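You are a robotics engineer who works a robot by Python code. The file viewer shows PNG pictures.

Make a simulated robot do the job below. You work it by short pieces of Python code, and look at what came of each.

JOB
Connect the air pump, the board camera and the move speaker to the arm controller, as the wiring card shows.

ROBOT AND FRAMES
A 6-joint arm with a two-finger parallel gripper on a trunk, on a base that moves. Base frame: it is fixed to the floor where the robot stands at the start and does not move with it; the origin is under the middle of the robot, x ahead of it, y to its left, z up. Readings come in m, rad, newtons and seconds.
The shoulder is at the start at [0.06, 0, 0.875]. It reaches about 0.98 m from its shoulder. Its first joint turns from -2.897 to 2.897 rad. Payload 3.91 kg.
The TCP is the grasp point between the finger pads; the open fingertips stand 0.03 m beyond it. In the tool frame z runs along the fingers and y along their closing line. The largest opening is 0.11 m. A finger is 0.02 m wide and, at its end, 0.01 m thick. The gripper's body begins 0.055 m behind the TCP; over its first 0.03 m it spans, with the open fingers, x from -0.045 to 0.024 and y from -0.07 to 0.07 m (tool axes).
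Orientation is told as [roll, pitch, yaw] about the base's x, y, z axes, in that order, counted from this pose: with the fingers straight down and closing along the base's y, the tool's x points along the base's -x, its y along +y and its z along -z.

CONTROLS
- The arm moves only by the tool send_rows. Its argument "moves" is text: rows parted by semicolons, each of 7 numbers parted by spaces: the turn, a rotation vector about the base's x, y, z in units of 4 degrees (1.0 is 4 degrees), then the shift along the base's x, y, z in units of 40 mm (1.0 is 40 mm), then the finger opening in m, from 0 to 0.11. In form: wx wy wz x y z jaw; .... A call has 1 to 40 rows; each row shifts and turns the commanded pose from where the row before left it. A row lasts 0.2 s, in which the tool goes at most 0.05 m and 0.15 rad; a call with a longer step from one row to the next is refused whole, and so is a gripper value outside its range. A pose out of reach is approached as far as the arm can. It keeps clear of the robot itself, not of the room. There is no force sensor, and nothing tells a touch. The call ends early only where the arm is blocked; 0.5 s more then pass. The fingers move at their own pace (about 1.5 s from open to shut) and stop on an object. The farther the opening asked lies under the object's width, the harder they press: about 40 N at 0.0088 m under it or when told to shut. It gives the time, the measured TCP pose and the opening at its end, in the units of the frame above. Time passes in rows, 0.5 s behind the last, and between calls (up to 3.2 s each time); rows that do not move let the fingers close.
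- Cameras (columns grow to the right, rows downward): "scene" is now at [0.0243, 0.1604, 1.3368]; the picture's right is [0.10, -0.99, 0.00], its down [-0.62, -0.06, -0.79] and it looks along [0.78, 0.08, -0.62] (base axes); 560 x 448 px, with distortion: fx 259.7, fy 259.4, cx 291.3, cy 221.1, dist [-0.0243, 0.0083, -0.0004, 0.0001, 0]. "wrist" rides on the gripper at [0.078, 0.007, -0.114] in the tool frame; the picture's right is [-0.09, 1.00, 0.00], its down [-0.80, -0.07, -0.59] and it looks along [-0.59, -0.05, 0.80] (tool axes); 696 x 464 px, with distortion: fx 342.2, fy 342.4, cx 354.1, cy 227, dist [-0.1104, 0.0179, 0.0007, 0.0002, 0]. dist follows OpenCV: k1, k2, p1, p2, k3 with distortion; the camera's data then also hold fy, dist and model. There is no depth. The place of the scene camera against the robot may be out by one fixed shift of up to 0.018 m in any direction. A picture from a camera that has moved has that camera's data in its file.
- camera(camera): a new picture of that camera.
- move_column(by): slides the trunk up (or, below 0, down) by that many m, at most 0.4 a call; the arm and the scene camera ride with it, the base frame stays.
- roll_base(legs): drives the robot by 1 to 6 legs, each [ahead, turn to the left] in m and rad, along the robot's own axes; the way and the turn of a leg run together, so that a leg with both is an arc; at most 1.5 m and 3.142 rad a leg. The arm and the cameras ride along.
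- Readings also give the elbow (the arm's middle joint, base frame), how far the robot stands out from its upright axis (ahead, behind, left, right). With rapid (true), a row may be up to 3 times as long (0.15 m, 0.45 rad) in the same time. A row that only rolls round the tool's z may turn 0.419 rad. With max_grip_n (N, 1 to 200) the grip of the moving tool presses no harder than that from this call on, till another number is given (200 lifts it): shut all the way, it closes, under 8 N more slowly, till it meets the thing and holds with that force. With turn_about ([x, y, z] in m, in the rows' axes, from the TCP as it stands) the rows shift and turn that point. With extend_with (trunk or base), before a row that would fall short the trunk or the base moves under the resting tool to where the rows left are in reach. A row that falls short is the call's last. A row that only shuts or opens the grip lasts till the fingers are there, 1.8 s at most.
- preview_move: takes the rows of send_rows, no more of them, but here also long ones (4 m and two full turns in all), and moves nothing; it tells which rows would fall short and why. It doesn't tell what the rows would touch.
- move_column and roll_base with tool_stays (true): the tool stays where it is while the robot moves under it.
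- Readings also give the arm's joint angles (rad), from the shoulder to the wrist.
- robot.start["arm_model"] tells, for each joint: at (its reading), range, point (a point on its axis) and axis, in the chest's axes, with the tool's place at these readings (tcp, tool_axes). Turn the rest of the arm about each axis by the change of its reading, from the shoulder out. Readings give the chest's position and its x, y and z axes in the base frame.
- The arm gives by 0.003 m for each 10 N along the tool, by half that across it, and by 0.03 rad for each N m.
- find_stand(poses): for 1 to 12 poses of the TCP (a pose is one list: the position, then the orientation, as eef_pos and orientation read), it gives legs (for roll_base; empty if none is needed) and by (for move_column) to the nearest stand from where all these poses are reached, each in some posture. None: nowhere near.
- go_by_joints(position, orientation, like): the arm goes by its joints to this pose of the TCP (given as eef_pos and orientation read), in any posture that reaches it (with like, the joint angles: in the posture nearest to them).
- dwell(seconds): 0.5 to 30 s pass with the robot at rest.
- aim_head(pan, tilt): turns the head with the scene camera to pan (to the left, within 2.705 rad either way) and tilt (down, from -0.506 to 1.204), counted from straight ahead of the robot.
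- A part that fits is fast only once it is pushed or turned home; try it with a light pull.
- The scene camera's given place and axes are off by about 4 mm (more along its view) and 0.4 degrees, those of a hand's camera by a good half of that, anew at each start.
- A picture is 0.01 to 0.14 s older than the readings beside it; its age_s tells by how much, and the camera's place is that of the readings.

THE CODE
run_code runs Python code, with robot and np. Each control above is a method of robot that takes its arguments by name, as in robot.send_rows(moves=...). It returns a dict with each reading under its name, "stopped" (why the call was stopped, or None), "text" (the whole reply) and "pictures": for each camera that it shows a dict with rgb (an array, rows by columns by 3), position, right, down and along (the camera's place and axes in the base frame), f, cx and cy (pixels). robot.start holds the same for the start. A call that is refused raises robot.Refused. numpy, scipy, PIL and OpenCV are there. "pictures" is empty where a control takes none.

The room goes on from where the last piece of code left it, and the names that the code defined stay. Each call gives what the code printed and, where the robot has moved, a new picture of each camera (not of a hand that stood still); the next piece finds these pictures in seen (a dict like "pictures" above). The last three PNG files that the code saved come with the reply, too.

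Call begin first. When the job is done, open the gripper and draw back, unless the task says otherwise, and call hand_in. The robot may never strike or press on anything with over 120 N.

Request:
begin()

```text
The code runs in /workdir/runs/start0.
time: 0.0
eef_pos: [0.3977, -0.1615, 0.9755]
orientation: [0.0, 0.0, -0.001]
opening: 0.1099
joint angles: [0.445, -0.056, 0.0, 1.991, 0.0, 1.206, -0.445]
elbow: [0.0739, -0.0061, 1.274]
trunk travel left (down, up): [-0.3, 0.31]
robot x, y, heading: [-0.0019, 0.0017, 0.005]
stands out: [0.45, 0.26, 0.263, 0.263]
chest position: [-0.0003, -0.0002, 0.8749]
chest axes: [[1.0, 0.0, 0.0], [0.0, 1.0, 0.0], [0.0, 0.0, 1.0]]
head pan, tilt: [0.103, 0.667]
at 0 s; pictures: scene, wrist
```

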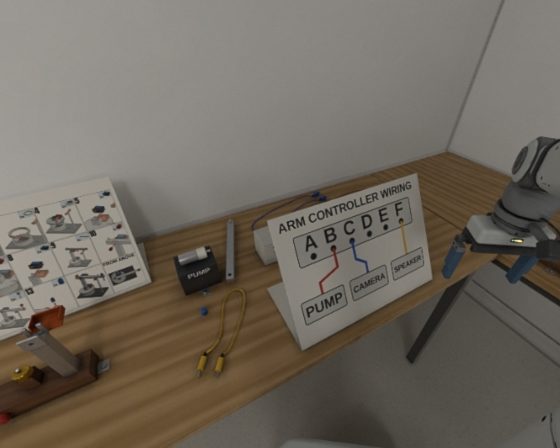

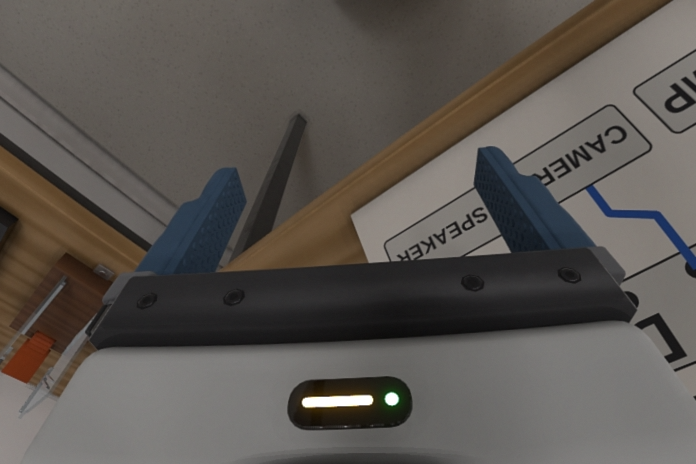

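```python
import os, json
from PIL import Image
print(robot.start.keys())
for k,v in robot.start.items():
    if k not in('pictures',): print(k, v)
for k,v in robot.start['pictures'].items():
    print(k,{a:b for a,b in v.items() if a!='rgb'})
im=Image.fromarray(robot.start['pictures']['scene']['rgb'])
im.resize((1680,1344),Image.LANCZOS).save('a.png')
```

```text
dict_keys(['stopped', 'text', 'time', 'eef_pos', 'orientation', 'opening', 'joint angles', 'elbow', 'trunk travel left (down, up)', 'robot x, y, heading', 'stands out', 'chest position', 'chest axes', 'head pan, tilt', 'pictures', 'arm_model'])
stopped None
text time: 0.0
eef_pos: [0.3977, -0.1615, 0.9755]
orientation: [0.0, 0.0, -0.001]
opening: 0.1099
joint angles: [0.445, -0.056, 0.0, 1.991, 0.0, 1.206, -0.445]
elbow: [0.0739, -0.0061, 1.274]
trunk travel left (down, up): [-0.3, 0.31]
robot x, y, heading: [-0.0019, 0.0017, 0.005]
stands out: [0.45, 0.26, 0.263, 0.263]
chest position: [-0.0003, -0.0002, 0.8749]
chest axes: [[1.0, 0.0, 0.0], [0.0, 1.0, 0.0], [0.0, 0.0, 1.0]]
head pan, tilt: [0.103, 0.667]
time 0.0
eef_pos [0.3977, -0.1615, 0.9755]
orientation [0.0, 0.0, -0.001]
opening 0.1099
joint angles [0.445, -0.056, 0.0, 1.991, 0.0, 1.206, -0.445]
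elbow [0.0739, -0.0061, 1.274]
trunk travel left (down, up) [-0.3, 0.31]
robot x, y, heading [-0.0019, 0.0017, 0.005]
stands out [0.45, 0.26, 0.263, 0.263]
chest position [-0.0003, -0.0002, 0.8749]
chest axes [[1.0, 0.0, 0.0], [0.0, 1.0, 0.0], [0.0, 0.0, 1.0]]
head pan, tilt [0.103, 0.667]
arm_model {'at': [0.44471, -0.05603, 0.0, 1.9916, 0.0, 1.20602, -0.44471], 'range': [[-2.86234, 2.86234], [-1.46608, 2.05949], [0.0, 0.0], [0.03491, 2.56563], [-2.86234, 2.86234], [-2.00713, 2.00713], [-3.00197, 3.00197]], 'point': [[0.06, 0.0, -0.1598], [0.06, 0.0, 0.0002], [0.0539, 0.0029, 0.12], [0.0738, -0.0066, 0.4016], [0.1858, -0.06, 0.3947], [0.398, -0.1611, 0.305], [0.398, -0.1611, 0.235]], 'axis': [[0.0, 0.0, -1.0], [0.4303, 0.9027, 0.0], [0.0, 0.0, 0.0], [0.4303, 0.9027, 0.0], [0.8433, -0.4019, -0.3568], [0.4302, 0.9027, 0.0], [-0.0001, 0.0, -1.0]], 'slides': [False, False, False, False, False, False, False], 'tcp': [0.398, -0.1611, 0.1], 'tool_axes': [[-1.0, 0.0, 0.0001], [0.0, 1.0, 0.0], [-0.0001, 0.0, -1.0]]}
scene {'position': array([0.0243, 0.1604, 1.3368]), 'right': array([ 0.1028, -0.9947,  0.    ]), 'down': array([-0.6155, -0.0636, -0.7855]), 'along': array([ 0.7814,  0.0807, -0.6188]), 'f': 259.7, 'cx': 291.3, 'cy': 221.1, 'fy': 259.4, 'dist': array([-0.0243,  0.0083, -0.0004,  0.0001,  0.    ]), 'model': 'radial', 'age_s': 0.026}
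wrist {'position': array([ 0.3214, -0.1534,  1.0873]), 'right': array([ 0.0884,  0.9961, -0.0014]), 'down': array([ 0.8009, -0.0703,  0.5948]), 'along': array([ 0.5924, -0.0536, -0.8039]), 'f': 342.2, 'cx': 354.1, 'cy': 227.0, 'fy': 342.4, 'dist': array([-0.1104,  0.0179,  0.0007,  0.0002,  0.    ]), 'model': 'radial', 'age_s': 0.033}
at 0 s; pictures: a.png
```

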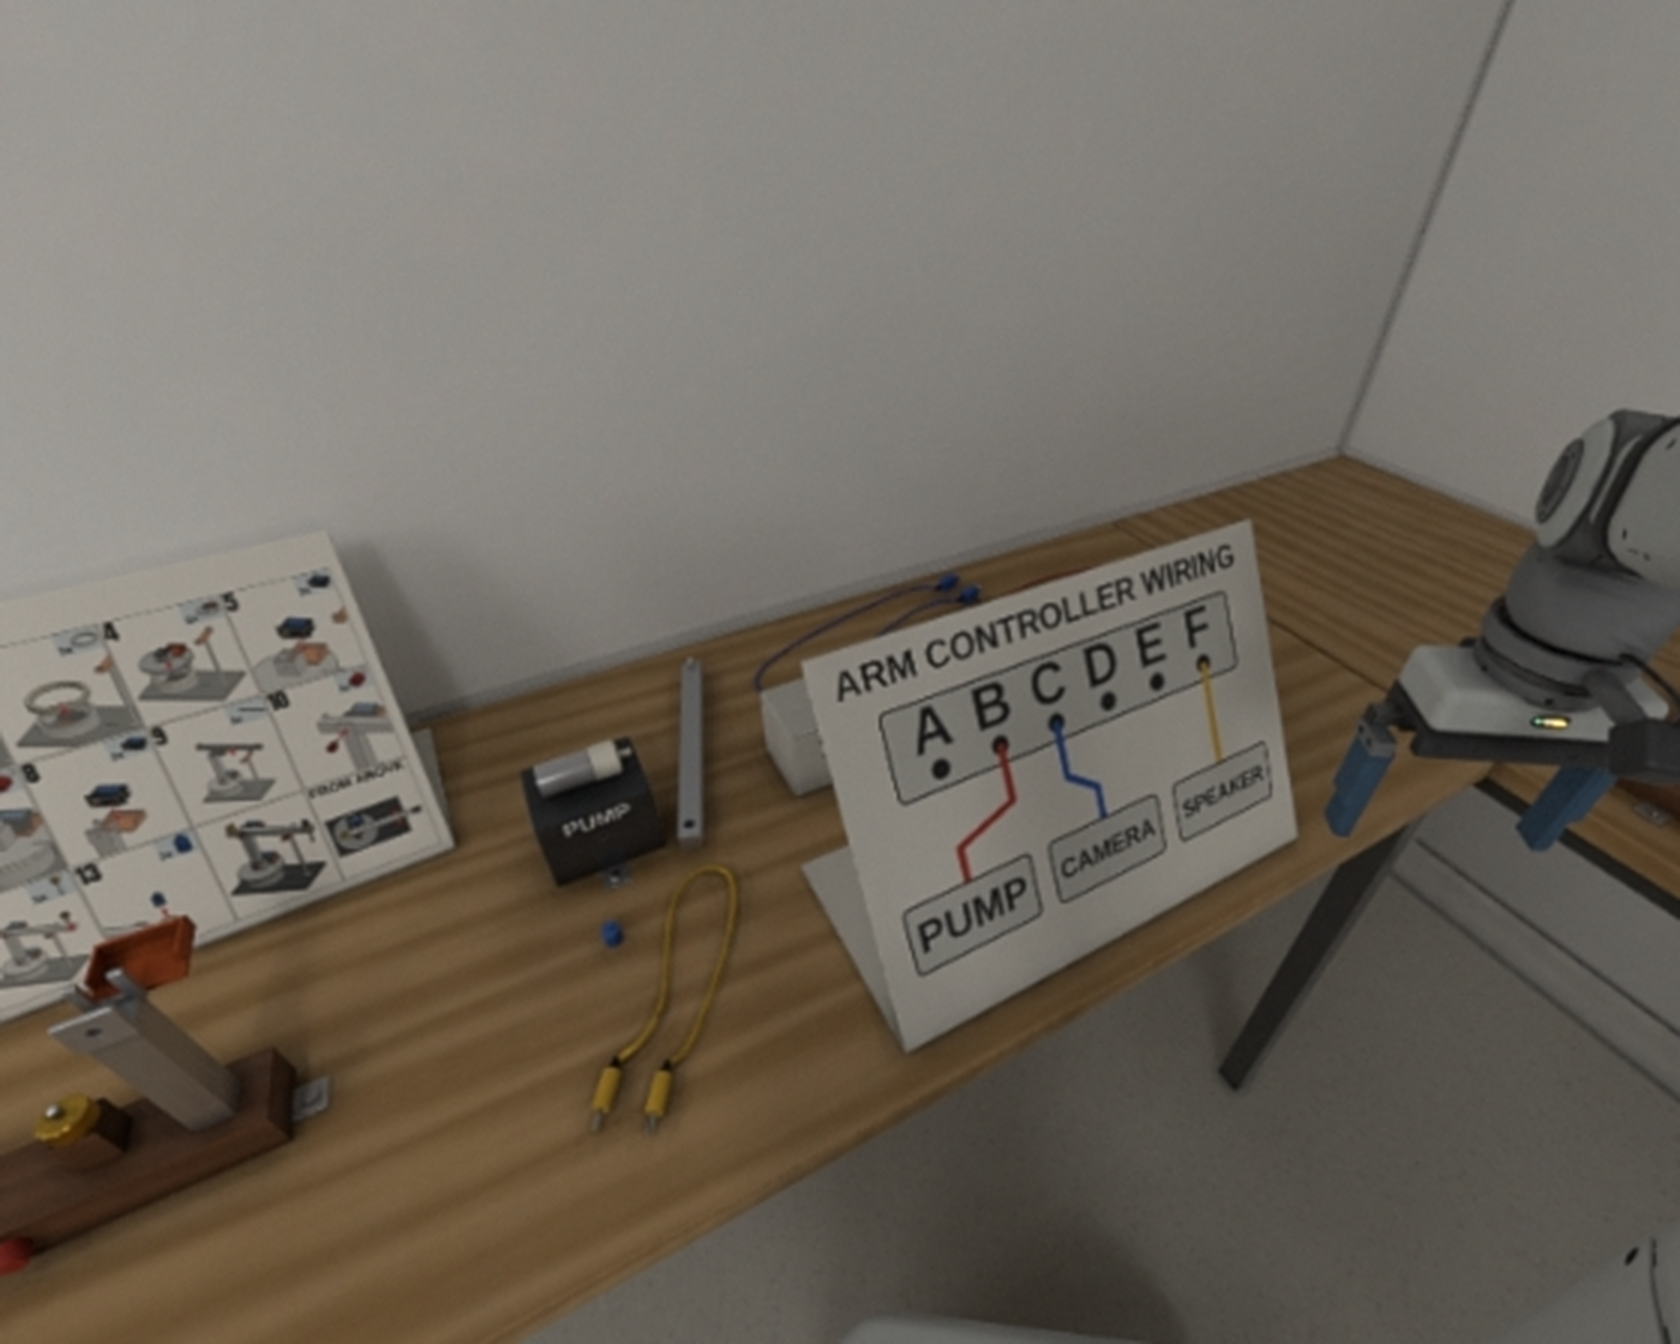

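```python
import cv2, time
from scipy.spatial.transform import Rotation as Rot
np.set_printoptions(precision=4,suppress=True)
PICS={}
def cam(name,key=None):
    r=robot.camera(camera=name)
    p=r['pictures'][name]
    if key: PICS[key]=p
    return p
def K(p): return np.array([[p['f'],0,p['cx']],[0,p.get('fy',p['f']),p['cy']],[0,0,1.]])
def Rc(p): return np.array([p['right'],p['down'],p['along']]).T
def ray(p,uv):
    n=cv2.undistortPointsIter(np.array([[uv]],float),K(p),np.array(p['dist'],float),None,None,(3,100,1e-9))[0,0]
    d=Rc(p)@np.array([n[0],n[1],1.]); return d/np.linalg.norm(d)
def onz(p,uv,z):
    d=ray(p,uv); o=np.array(p['position']); return o+d*(z-o[2])/d[2]
def proj(p,X):
    X=np.atleast_2d(np.array(X,float)); Xc=(X-np.array(p['position']))@Rc(p)
    uv,_=cv2.projectPoints(Xc,np.zeros(3),np.zeros(3),K(p),np.array(p['dist'],float)); return uv[:,0,:].squeeze()
def tri(obs):
    A=np.zeros((3,3));b=np.zeros(3)
    for p,uv in obs:
        d=ray(p,uv);M=np.eye(3)-np.outer(d,d);A+=M;b+=M@np.array(p['position'])
    X=np.linalg.solve(A,b)
    return X,[np.round(proj(p,X)-np.array(uv),1) for p,uv in obs]
def save(p,fn,s=2,box=None,gain=1.0,grid=0):
    a=p['rgb']
    if gain!=1: a=np.clip(a.astype(float)*gain,0,255).astype(np.uint8)
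    x0=y0=0
    if box is not None:
        x0,y0,x1,y1=[int(v) for v in box]; x0=max(0,x0);y0=max(0,y0); a=a[y0:y1,x0:x1]
    a=cv2.resize(a,None,fx=s,fy=s,interpolation=cv2.INTER_CUBIC)
    if grid:
        a=a.copy()
        for x in range(-(-x0//grid)*grid,x0+a.shape[1]//s,grid):
            X=int((x-x0+.5)*s); cv2.line(a,(X,0),(X,8),(0,255,0),1); cv2.putText(a,str(x),(X+2,18),0,.4,(0,255,0),1)
        for y in range(-(-y0//grid)*grid,y0+a.shape[0]//s,grid):
            Y=int((y-y0+.5)*s); cv2.line(a,(0,Y),(8,Y),(0,255,0),1); cv2.putText(a,str(y),(10,Y+4),0,.4,(0,255,0),1)
    Image.fromarray(a).save(fn)
r=robot.move_column(by=0.25); print(r['text'])
for i,(pan,tilt) in enumerate([(0.9,0.8),(0.1,0.85),(-0.8,0.8)]):
    robot.aim_head(pan=pan,tilt=tilt)
    p=cam('scene',f's{i}'); save(p,f's{i}.png',2,gain=1.3)
```

```text
time: 3.6
eef_pos: [0.3981, -0.1605, 1.2228]
orientation: [0.0, 0.0, -0.001]
opening: 0.1099
joint angles: [0.445, -0.056, 0.0, 1.986, 0.0, 1.211, -0.445]
elbow: [0.0729, -0.0087, 1.5207]
trunk travel left (down, up): [-0.55, 0.06]
robot x, y, heading: [-0.0019, 0.0017, 0.005]
stands out: [0.45, 0.26, 0.263, 0.263]
chest position: [-0.0, 0.0001, 1.1218]
chest axes: [[1.0, 0.0, 0.0], [0.0, 1.0, -0.0001], [0.0, 0.0001, 1.0]]
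head pan, tilt: [0.103, 0.667]
at 8 s; pictures: scene, wrist, s0.png, s1.png, s2.png
```

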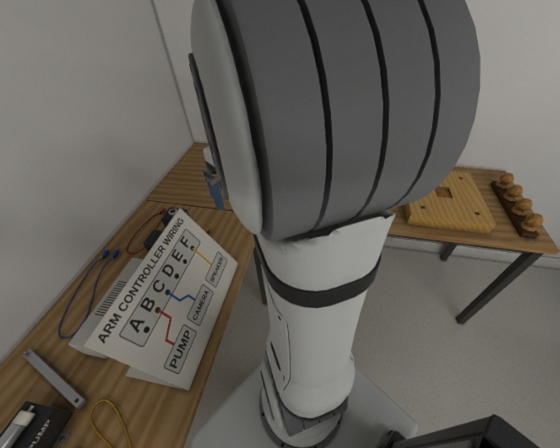

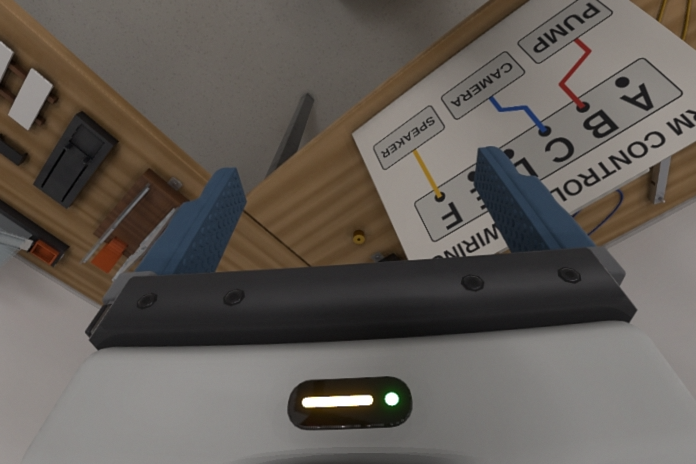

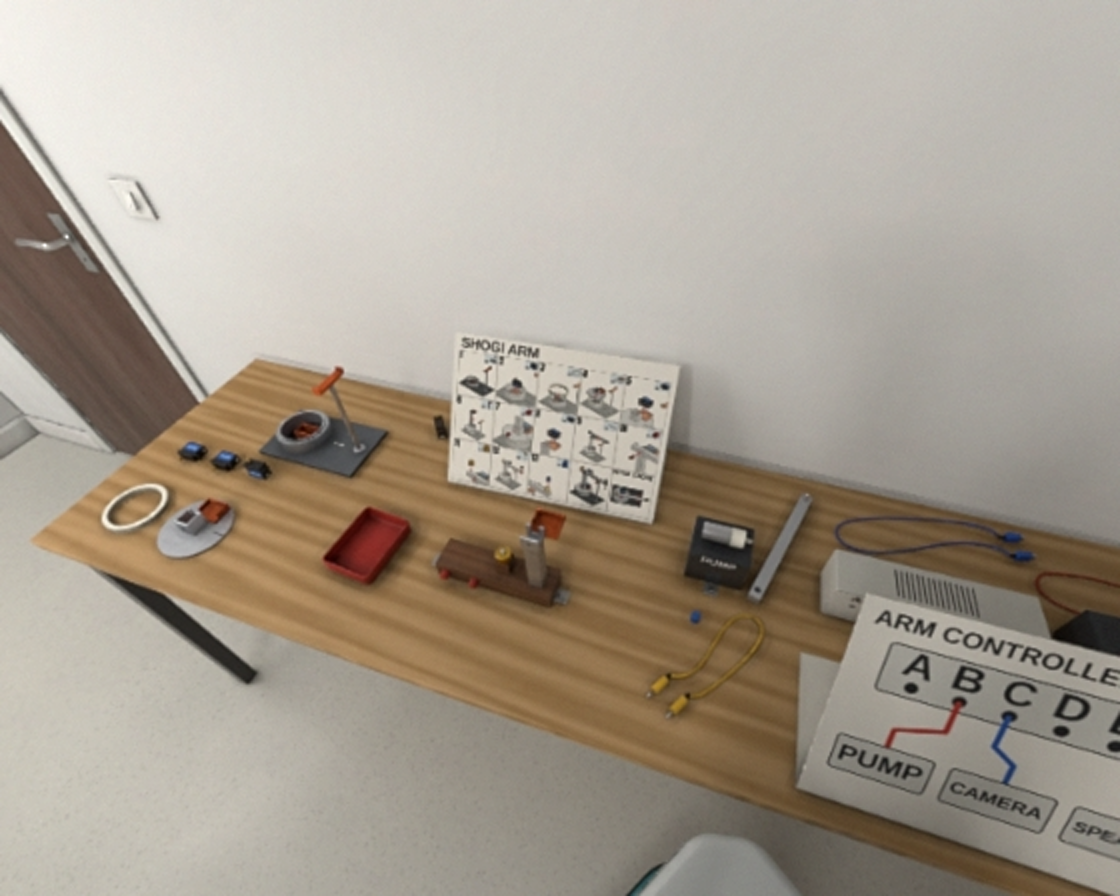

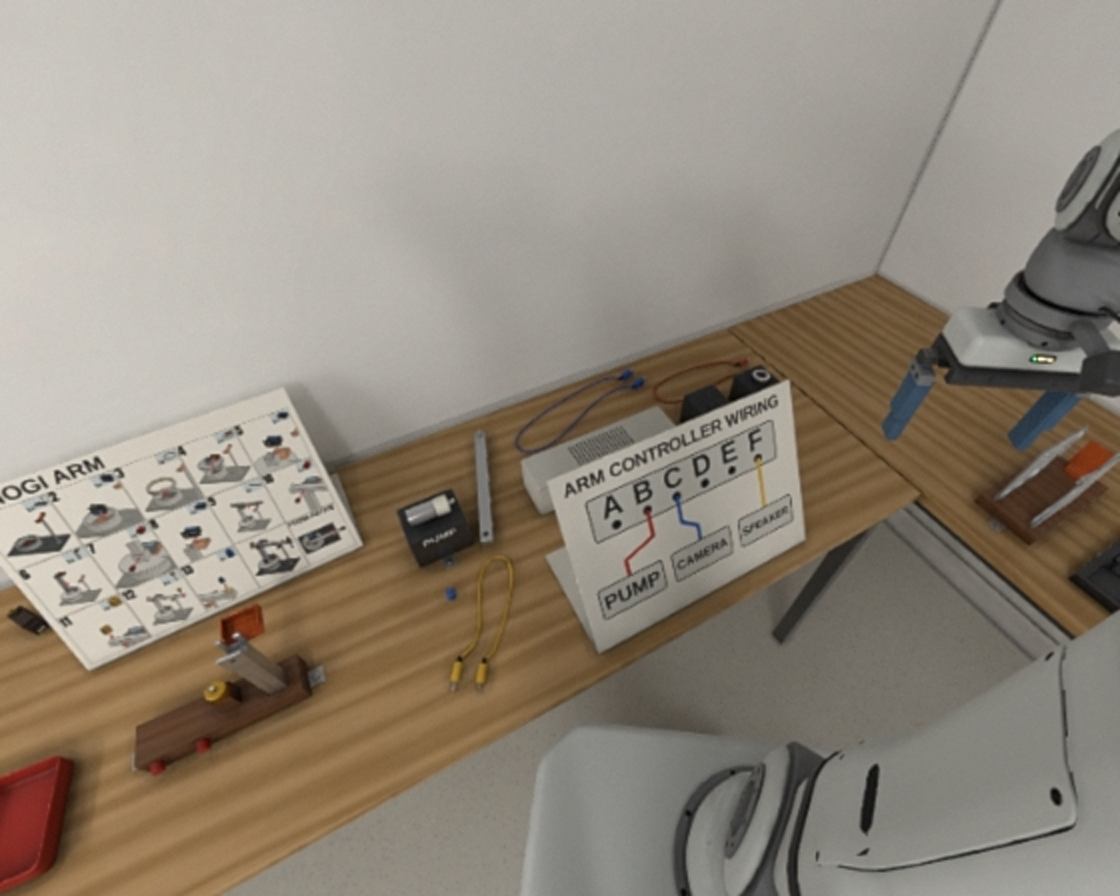

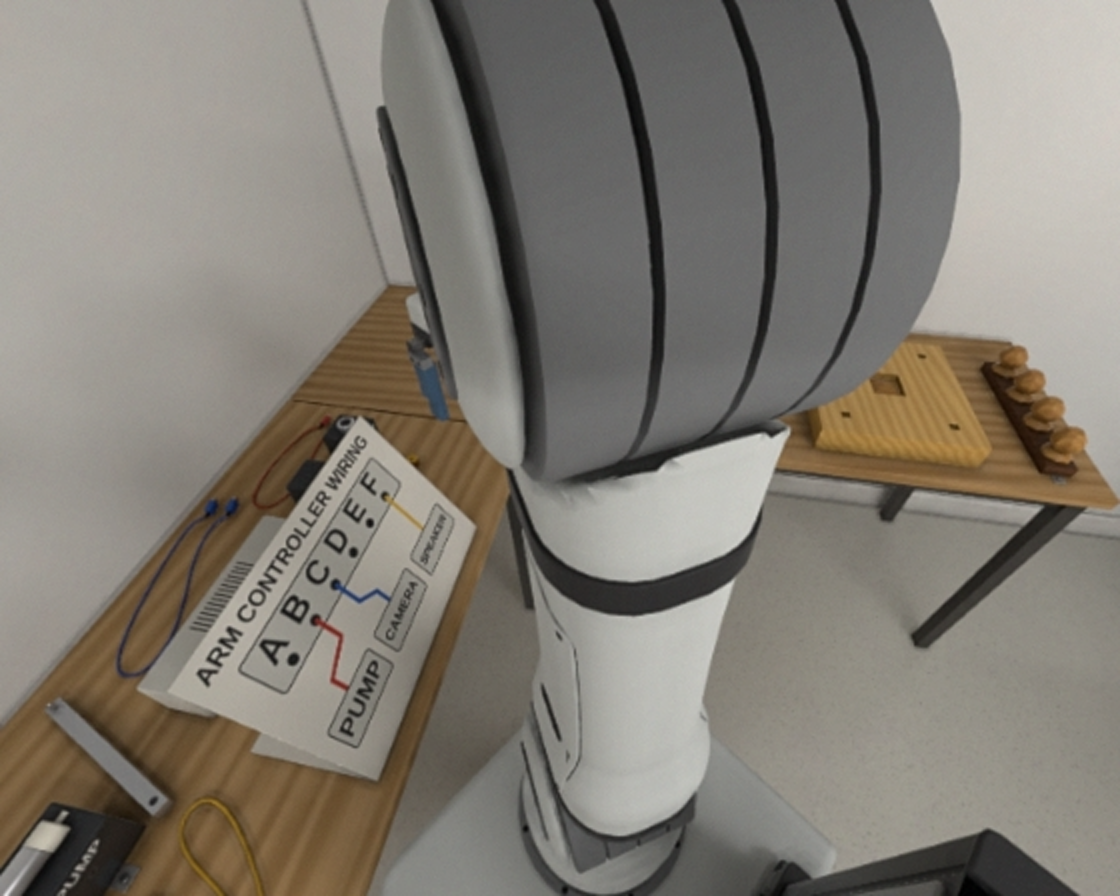

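```python
PICS['st']=robot.start['pictures']['scene']
def u(x,y,s): return ((x+.5)/s-.5,(y+.5)/s-.5)
st,s0,s1,s2=[PICS[k] for k in('st','s0','s1','s2')]
pts={'card_bl':[(st,u(908,1051,3)),(s1,u(599,653,2)),(s0,u(798,787,2)),(s2,u(377,779,2))],
'card_br':[(st,u(1297,837,3)),(s1,u(805,540,2))],
'card_tl':[(st,u(803,661,3)),(s1,u(546,481,2)),(s0,u(867,593,2))],
'card_tr':[(st,u(1250,520,3)),(s1,u(789,380,2))],
'card_footbl':[(st,u(803,869,3)),(s1,u(546,555,2)),(s0,u(801,654,2))],
'cap':[(st,u(611,935,3)),(s1,u(451,594,2)),(s0,u(695,617,2))],
'y1':[(st,u(596,1128,3)),(s1,u(453,690,2)),(s0,u(647,697,2))],
'y2':[(st,u(650,1131,3)),(s1,u(479,691,2)),(s0,u(668,717,2))],
'corner':[(st,u(1342,453,3)),(s1,u(877,275,2))],
'b1':[(st,u(949,582,3)),(s1,u(625,375,2)),(s0,u(1012,537,2))],
'b2':[(st,u(970,594,3)),(s1,u(638,383,2)),(s0,u(1022,555,2))],
'poster_br':[(st,u(454,847,3)),(s1,u(362,545,2)),(s0,u(653,522,2))],
'poster_tr':[(st,u(327,533,3)),(s1,u(285,389,2)),(s0,u(680,365,2))],
'ctl_tfl':[(st,u(760,695,3)),(s1,u(522,460,2))],
}
for k,v in pts.items(): print(k,*tri(v))
```

```text
card_bl [0.2939 0.1634 0.7681] [array([ 0.3, -0.4]), array([ 0.1, -0.2]), array([-0.6,  0.3]), array([-0.1,  0. ])]
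card_br [ 0.5275 -0.183   0.765 ] [array([0.2, 0.1]), array([-0.2, -0.1])]
card_tl [0.4189 0.2488 1.0234] [array([-0.2, -0.1]), array([ 0.3, -0.2]), array([-0.3,  0.1])]
card_tr [ 0.655  -0.0997  1.0217] [array([0.3, 0.1]), array([-0.2, -0.1])]
card_footbl [0.4586 0.2701 0.7502] [array([ 0.5, -0.4]), array([0.1, 0.3]), array([-0.4, -0.3])]
cap [0.3634 0.4129 0.7676] [array([ 0.4, -0.3]), array([-0.2, -0. ]), array([-0.2,  0.2])]
y1 [0.2187 0.3705 0.7663] [array([-0.1,  0.4]), array([-0.1,  0. ]), array([ 0.2, -0.1])]
y2 [0.2196 0.3309 0.7742] [array([ 0.2, -0.4]), array([-0.1, -0.1]), array([-0.2,  0.2])]
corner [ 1.4358 -0.5439  0.7733] [array([0.4, 0.1]), array([-0.3, -0.1])]
b1 [0.9345 0.1536 0.7683] [array([-0.2, -0.2]), array([ 0.5, -0.5]), array([-0.9,  0.5])]
b2 [0.9164 0.124  0.7619] [array([-0.1, -0.1]), array([ 0.1, -0.4]), array([-0.5,  0.4])]
poster_br [0.4432 0.5975 0.7579] [array([ 0.3, -0.6]), array([ 0.2, -0.5]), array([-0.8,  0.5])]
poster_tr [0.5651 0.69   1.0148] [array([ 0.5, -0.2]), array([-0.7, -0.9]), array([-0.3,  1. ])]
ctl_tfl [0.6076 0.3352 0.8265] [array([ 0.7, -0.1]), array([-0.5,  0.1])]
at 8 s; pictures: none, as the robot has not moved
```

```python
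ZT=0.76
for nm,p,uv in [('front',s0,u(33,541,2)),('front',s0,u(560,720,2)),('front',s1,u(919,497,2)),('front',s1,u(230,893,2)),('back',s0,u(255,358,2)),('back',s1,u(877,275,2)),('back',s1,u(728,326,2))]:
    print(nm,onz(p,uv,ZT))
def ortho(p,fn,x0,x1,y0,y1,z,res=0.001,T=np.eye(3),gain=1.3,step=0.1):
    xs=np.arange(x1,x0,-res);ys=np.arange(y1,y0,-res)
    Y,X=np.meshgrid(ys,xs)
    P=np.stack([X,Y,np.full_like(X,z)],-1).reshape(-1,3)@T.T
    Xc=(P-p['position'])@Rc(p)
    x=Xc[:,0]/Xc[:,2];y=Xc[:,1]/Xc[:,2];r2=x*x+y*y;k1,k2,p1,p2,k3=p['dist']
    f=1+k1*r2+k2*r2*r2
    uu=(x*f+2*p1*x*y+p2*(r2+2*x*x))*p['f']+p['cx'];vv=(y*f+p1*(r2+2*y*y)+2*p2*x*y)*p['fy']+p['cy']
    bad=(Xc[:,2]<0.01)|(r2>3);uu[bad]=-1;vv[bad]=-1
    a=cv2.remap(p['rgb'],uu.reshape(X.shape).astype('f'),vv.reshape(X.shape).astype('f'),cv2.INTER_CUBIC)
    a=np.clip(a*gain,0,255).astype(np.uint8)
    if step:
        for v in np.arange(np.ceil(x0/step)*step,x1,step):
            r=int(round((x1-v)/res)); cv2.putText(a,f'{v:.2f}',(2,r-2),0,.4,(0,255,0),1)
            for w in np.arange(np.ceil(y0/step)*step,y1,step):
                c=int(round((y1-w)/res)); cv2.drawMarker(a,(c,r),(0,255,0),cv2.MARKER_CROSS,7,1)
        for w in np.arange(np.ceil(y0/step)*step,y1,step):
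            c=int(round((y1-w)/res)); cv2.putText(a,f'{w:.2f}',(c-12,12),0,.4,(0,255,0),1)
    if fn: Image.fromarray(a).save(fn)
    return a
ortho(s1,'o.png',-0.1,1.4,-0.7,1.0,ZT,0.0015);
```

```text
front [-0.4933  1.28    0.76  ]
front [0.0999 0.4267 0.76  ]
front [ 0.6479 -0.4207  0.76  ]
front [-0.0306  0.5752  0.76  ]
back [-0.0097  1.6212  0.76  ]
back [ 1.4588 -0.5573  0.76  ]
back [ 1.1593 -0.1006  0.76  ]
at 8 s; pictures: o.png
```

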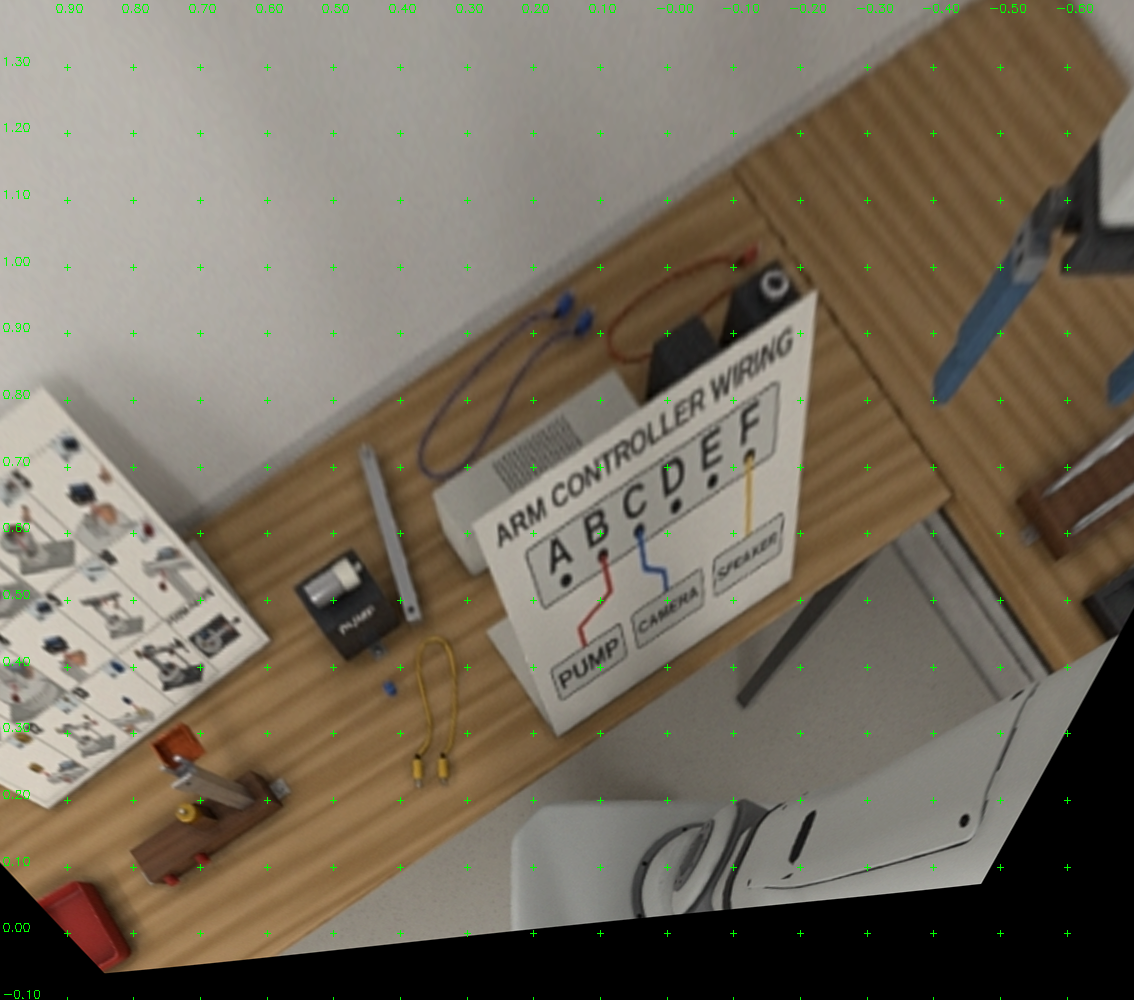

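```python
TH=0.595
T=Rot.from_euler('z',TH).as_matrix()   # bench->base
R0=np.diag([-1.,1,-1])
def tb(X): return np.array(X,float)@T      # base->bench
def bt(X): return np.array(X,float)@T.T    # bench->base
def Rt(roll=0,pitch=0,yaw=0): return Rot.from_euler('xyz',[roll,pitch,yaw],degrees=True).as_matrix()@R0  # bench-frame tool axes
S={}
def upd(r):
    S['r']=r;S['p']=tb(r['eef_pos']);S['R']=T.T@Rot.from_euler('xyz',r['orientation']).as_matrix()@R0;S['o']=r['opening'];S['q']=np.array(r['joint angles'])
    return r
def eul(R): return Rot.from_matrix(R@R0.T).as_euler('xyz',degrees=True)
def stat(): 
    r=S['r'];print('t',r['time'],'p',S['p'],'rpy',np.round(eul(S['R']),2),'open',S['o'],'q',np.round(S['q'],2),'elb',np.round(tb(r['elbow']),2),'chest',np.round(tb(r['chest position']),3),'STOP:' if r['stopped'] else '',r['stopped'] or '')
JAW=[0.11]
def mkrows(p0,Ra,p1,Rb,jaw,v=0.03,w=0.10,ease=True):
    d=bt(np.array(p1)-p0); rv=bt(Rot.from_matrix(Rb@Ra.T).as_rotvec())
    n=max(1,int(np.ceil(max(np.linalg.norm(d)/v,np.linalg.norm(rv)/w)-1e-9)))
    wts=[1.]*n
    if ease and n>=3: wts=[.5]+[1.]*(n-1)+[.5]
    wts=np.array(wts)/sum(wts)
    return [list(np.degrees(rv)/4*k)+list(d/0.04*k)+[jaw] for k in wts]
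def fmt(rows): return '; '.join(' '.join(f'{x:.5f}' for x in r) for r in rows)
def prev(p,R):
    r=robot.preview_move(moves=fmt(mkrows(S['p'],S['R'],p,R,JAW[0],0.1,0.3,False)));print(r['text'])
def go(p=None,R=None,jaw=None,v=0.03,w=0.10,quiet=False,hold=0,**kw):
    if jaw is not None: JAW[0]=jaw
    p=S['p'] if p is None else np.array(p,float);R=S['R'] if R is None else R
    rows=mkrows(S['p'],S['R'],p,R,JAW[0],v,w)+[[0]*6+[JAW[0]]]*hold
    for i in range(0,len(rows),40):
        r=upd(robot.send_rows(moves=fmt(rows[i:i+40]),**kw))
        if r['stopped']: break
    if not quiet or r['stopped']: stat()
    return r
upd(robot.aim_head(pan=0.3,tilt=0.85));stat()
prev([0.55,-0.2,1.2],Rt(0,10,0))
r=go([0.55,-0.2,1.2],Rt(0,10,0));print(r['text'],r['pictures'].keys())
p=cam('wrist','w0');save(p,'a.png',2,gain=1.3)
```

```text
t 10.0 p [ 0.2397 -0.3561  1.2233] rpy [  0.     0.   -34.15] open 0.1099 q [ 0.44 -0.06  0.    1.99  0.    1.21 -0.44] elb [ 0.06 -0.05  1.52] chest [-0.     0.     1.122]  
every row is in reach
t 13.0 p [ 0.5501 -0.2012  1.2032] rpy [-0.29 10.14 -0.  ] open 0.1099 q [-0.3   0.42  0.    1.44 -0.06  1.45 -0.29] elb [ 0.24 -0.09  1.47] chest [ 0.    -0.     1.122]  
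time: 13.0
eef_pos: [0.5684, 0.1417, 1.2032]
orientation: [-0.005, 0.177, 0.595]
opening: 0.1099
joint angles: [-0.295, 0.415, 0.0, 1.443, -0.056, 1.45, -0.29]
elbow: [0.2464, 0.0567, 1.4739]
joints allow a turn about the tool's z of: [3.316, -2.618]
trunk travel left (down, up): [-0.55, 0.06]
robot x, y, heading: [-0.0019, 0.0017, 0.005]
stands out: [0.651, 0.26, 0.265, 0.263]
chest position: [0.0001, -0.0, 1.1218]
chest axes: [[1.0, 0.0, -0.0002], [0.0, 1.0, 0.0], [0.0002, 0.0, 1.0]]
head pan, tilt: [0.3, 0.85] dict_keys([])
at 13 s; pictures: scene, wrist, a.png
```

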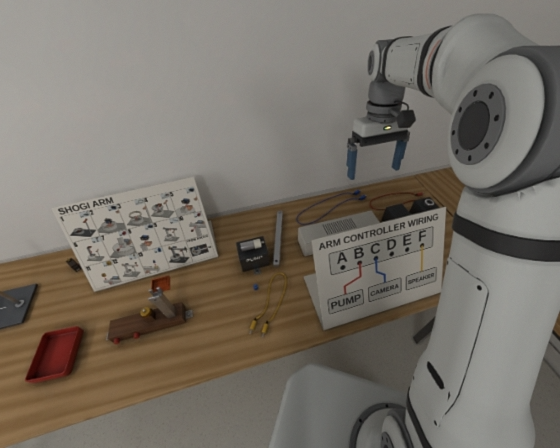

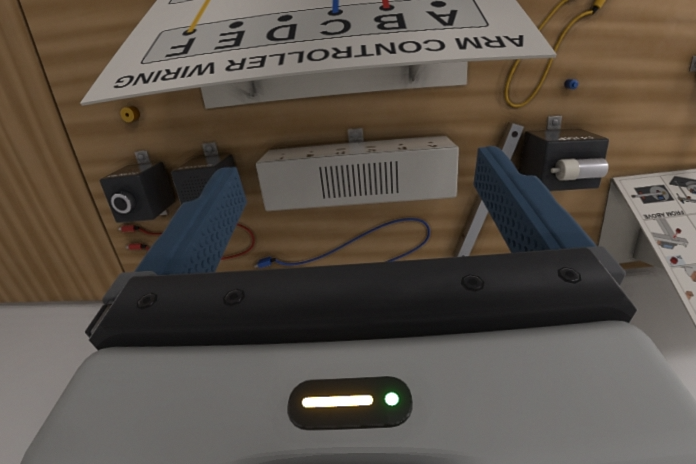

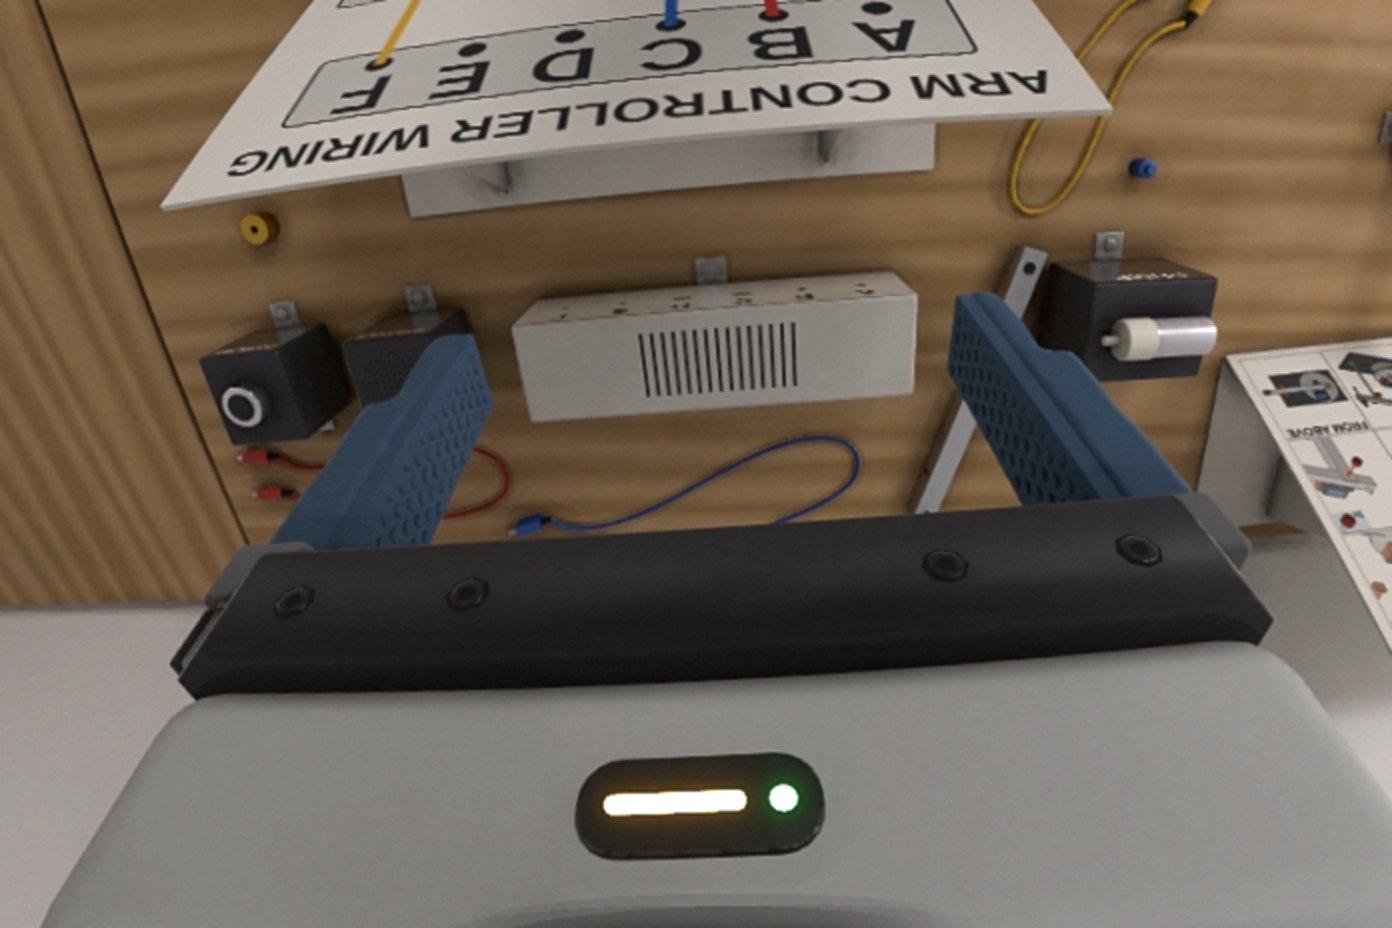

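```python
def savew(p,fn,s=2,box=None,gain=1.3,grid=50,marks=None,gam=1.0):
    # wrist picture turned by 180 deg, ticks in original pixel numbers
    a=p['rgb'];H,W=a.shape[:2]
    x0,y0,x1,y1=(0,0,W,H) if box is None else [int(v) for v in box]
    x0=max(x0,0);y0=max(y0,0);x1=min(x1,W);y1=min(y1,H)
    a=np.clip(255*(a[y0:y1,x0:x1]/255.)**gam*gain,0,255).astype(np.uint8)
    a=np.ascontiguousarray(cv2.resize(a,None,fx=s,fy=s,interpolation=cv2.INTER_CUBIC))
    if marks is not None:
        for m in np.atleast_2d(marks): cv2.drawMarker(a,(int(round((m[0]-x0+.5)*s-.5)),int(round((m[1]-y0+.5)*s-.5))),(255,0,255),cv2.MARKER_CROSS,9,1)
    if grid:
        for x in range(-(-x0//grid)*grid,x1,grid):
            X=int((x-x0+.5)*s); cv2.line(a,(X,0),(X,8),(0,255,0),1); cv2.putText(a,str(x),(X+2,18),0,.4,(0,255,0),1)
        for y in range(-(-y0//grid)*grid,y1,grid):
            Y=int((y-y0+.5)*s); cv2.line(a,(0,Y),(8,Y),(0,255,0),1); cv2.putText(a,str(y),(10,Y+4),0,.4,(0,255,0),1)
    if fn: Image.fromarray(a).save(fn)
    return a
def bz(p,uv,z): return tb(onz(p,uv,z))
def btri(obs):
    X,e=tri(obs);return tb(X),e
def bproj(p,X): return proj(p,bt(X))
go([0.60,-0.25,1.10],Rt(0,0,0))
p=cam('wrist','w1');savew(p,'a.png',2)
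go([0.60,0.05,1.10],Rt(0,0,0))
p=cam('wrist','w2');savew(p,'b.png',2)
ortho(PICS['w0'],'c.png',0.3,0.95,-0.7,0.35,ZT,0.0008,T);
```

```text
t 14.6 p [ 0.6016 -0.2494  1.1002] rpy [-0.   -0.29  0.11] open 0.1099 q [-0.22  0.56  0.    1.49  0.    1.09 -0.38] elb [ 0.28 -0.12  1.44] chest [0.    0.    1.122]  
t 17.1 p [0.5998 0.0511 1.098 ] rpy [ 0.23  0.17 -0.06] open 0.1099 q [-0.74  0.48  0.    1.62  0.    1.04  0.15] elb [0.26 0.   1.46] chest [0.    0.    1.122]
at 17 s; pictures: scene, wrist, a.png, b.png, c.png
```

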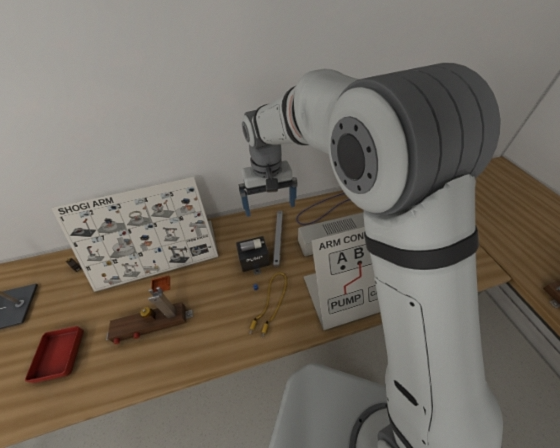

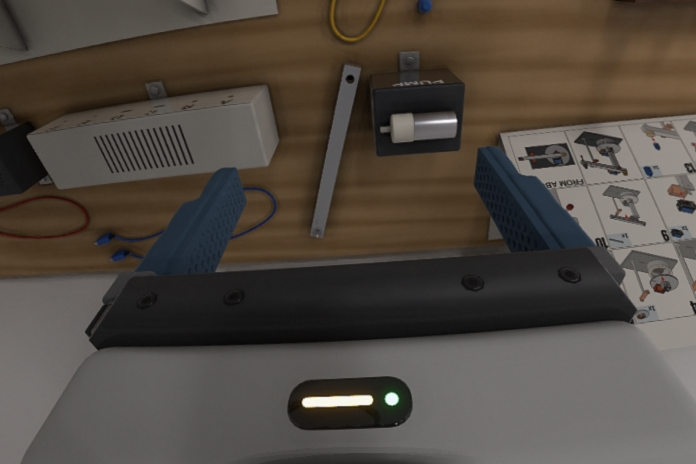

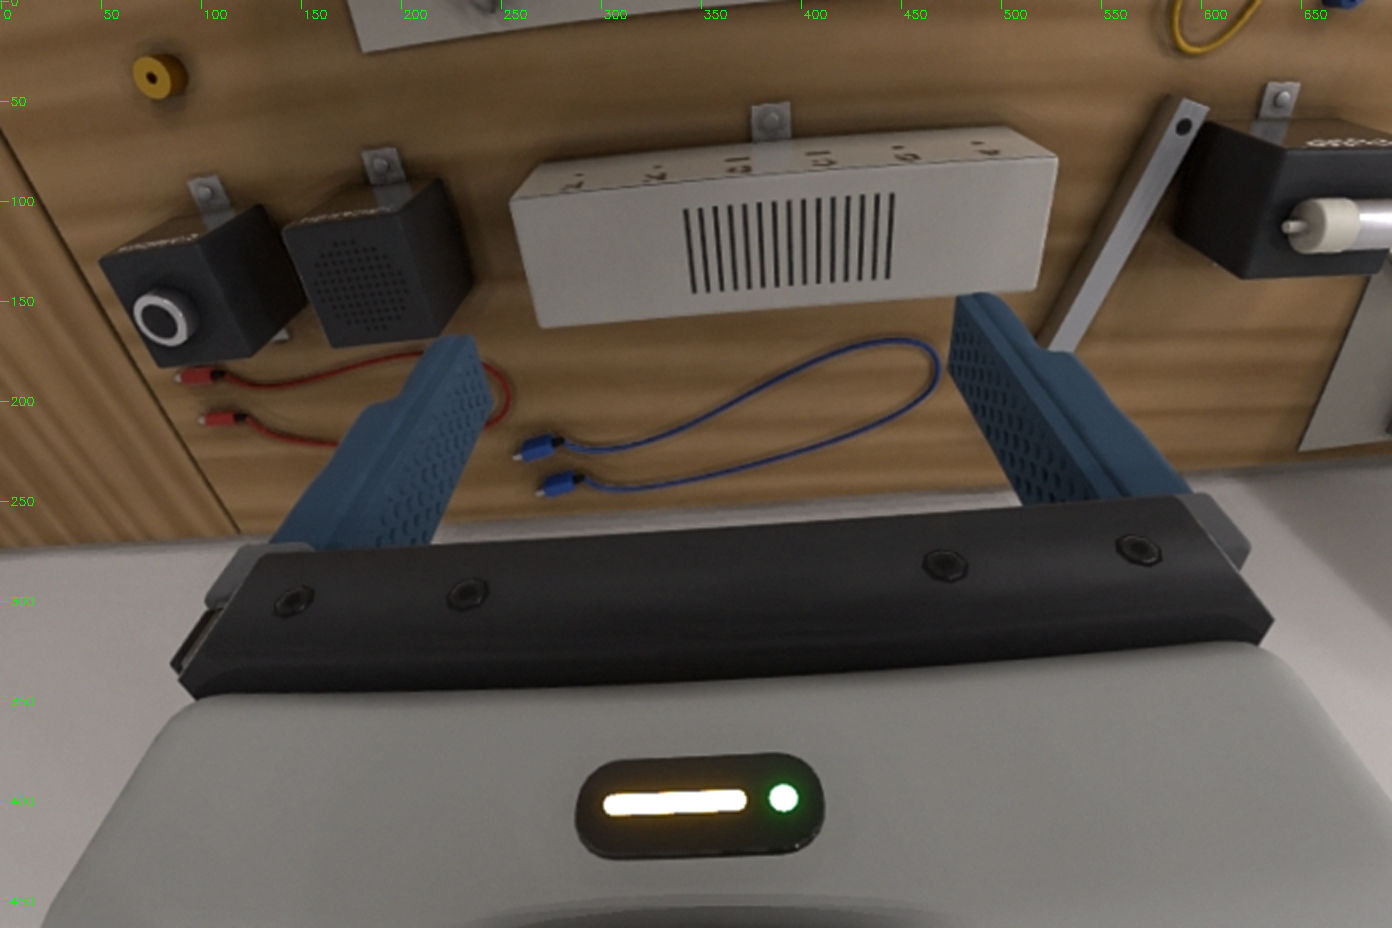

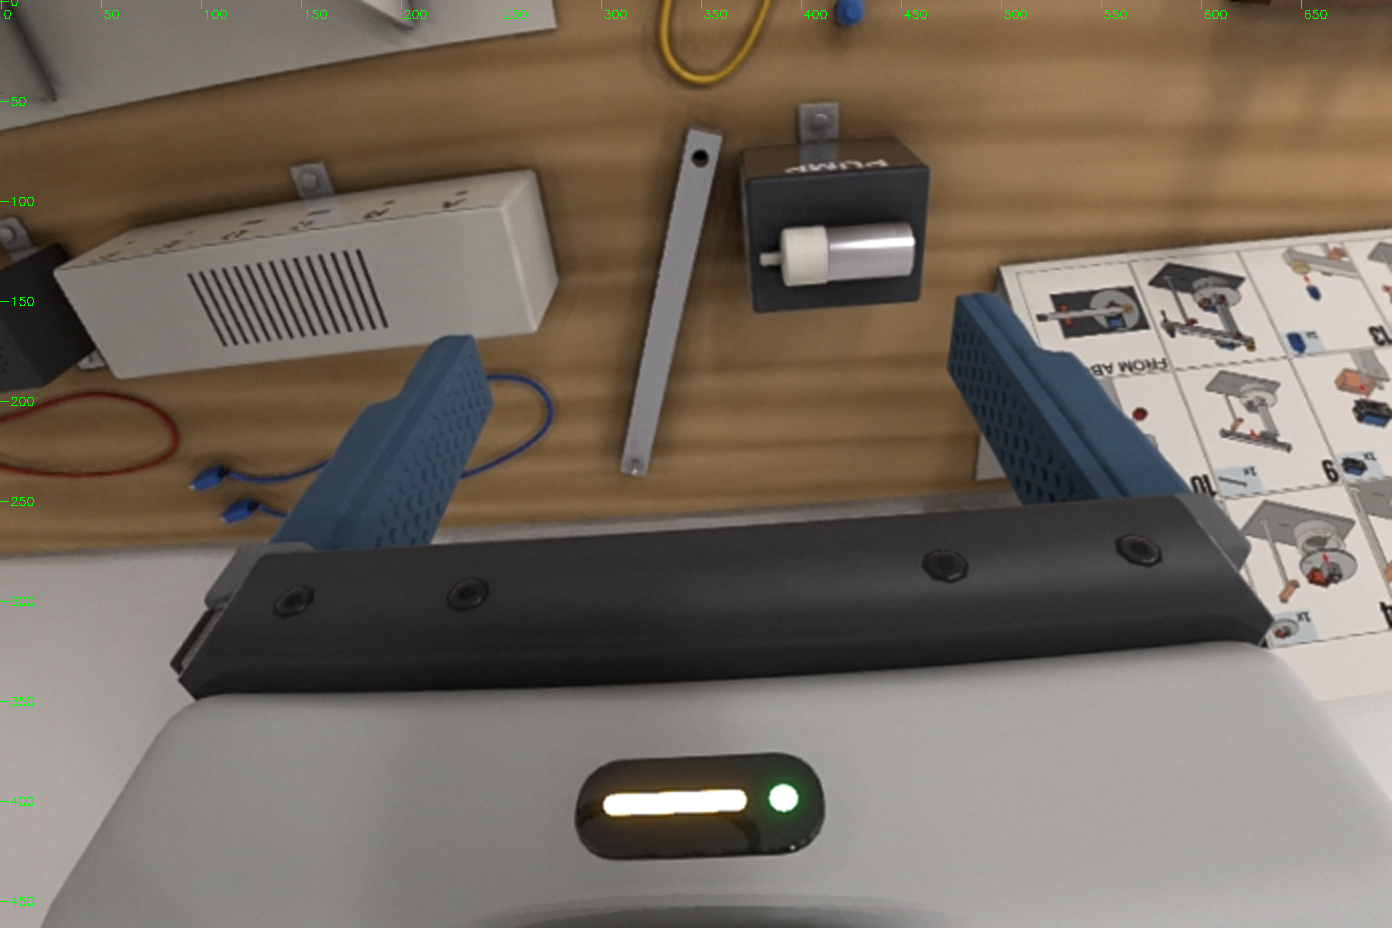

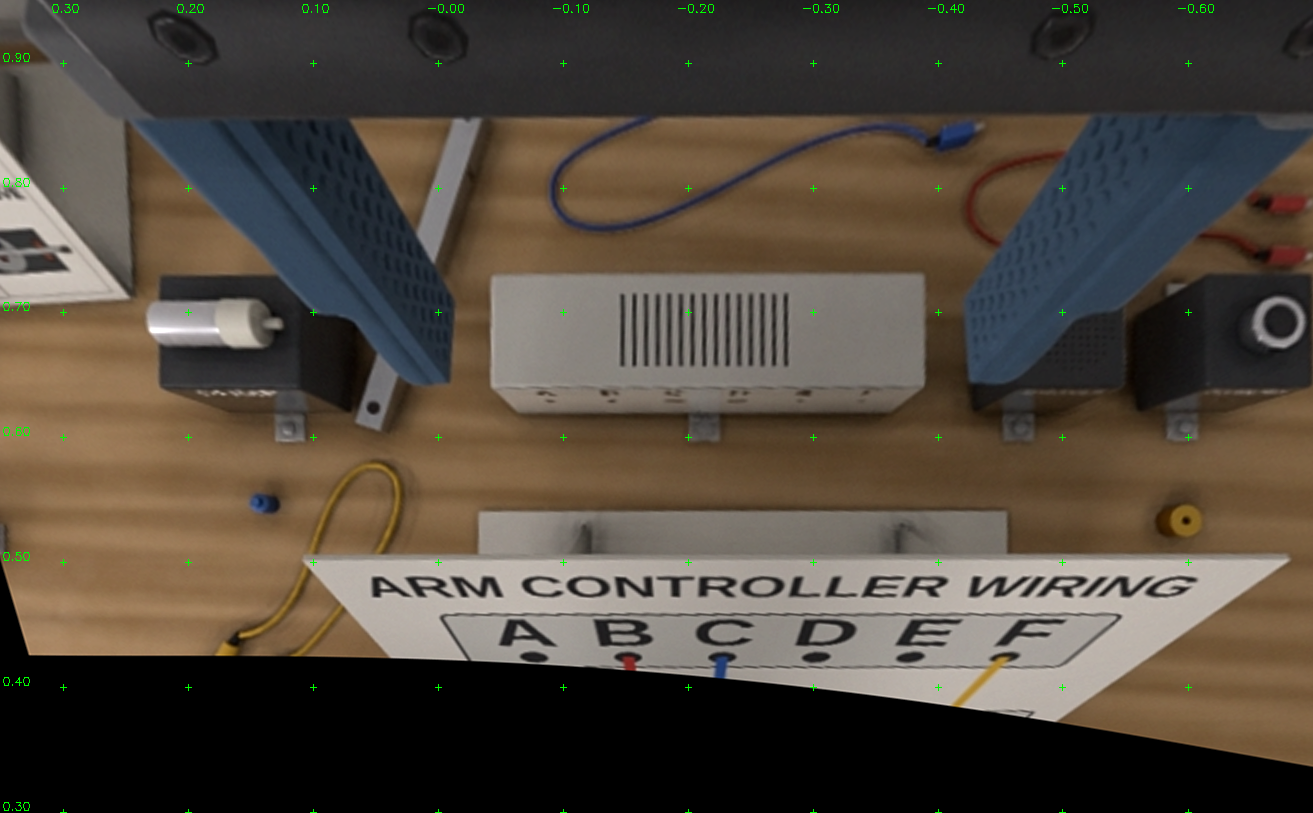

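```python
go([0.50,0.13,1.10],Rt(0,-10,0))
go([0.50,0.13,0.92],Rt(0,-15,0))
p=cam('wrist','w3');savew(p,'a.png',2,gam=0.6,gain=1.1)
```

```text
t 18.8 p [0.4984 0.1283 1.1007] rpy [  0.   -10.08  -0.11] open 0.1099 q [-0.97  0.24  0.    2.   -0.1   0.74  0.44] elb [0.17 0.02 1.5 ] chest [0.    0.    1.122]  
t 20.8 p [0.4985 0.1315 0.9224] rpy [ -0.11 -14.84   0.06] open 0.1099 q [-0.99  0.56  0.    2.16 -0.5   0.21  0.87] elb [0.27 0.06 1.44] chest [-0.     0.     1.122]
at 21 s; pictures: scene, wrist, a.png
```

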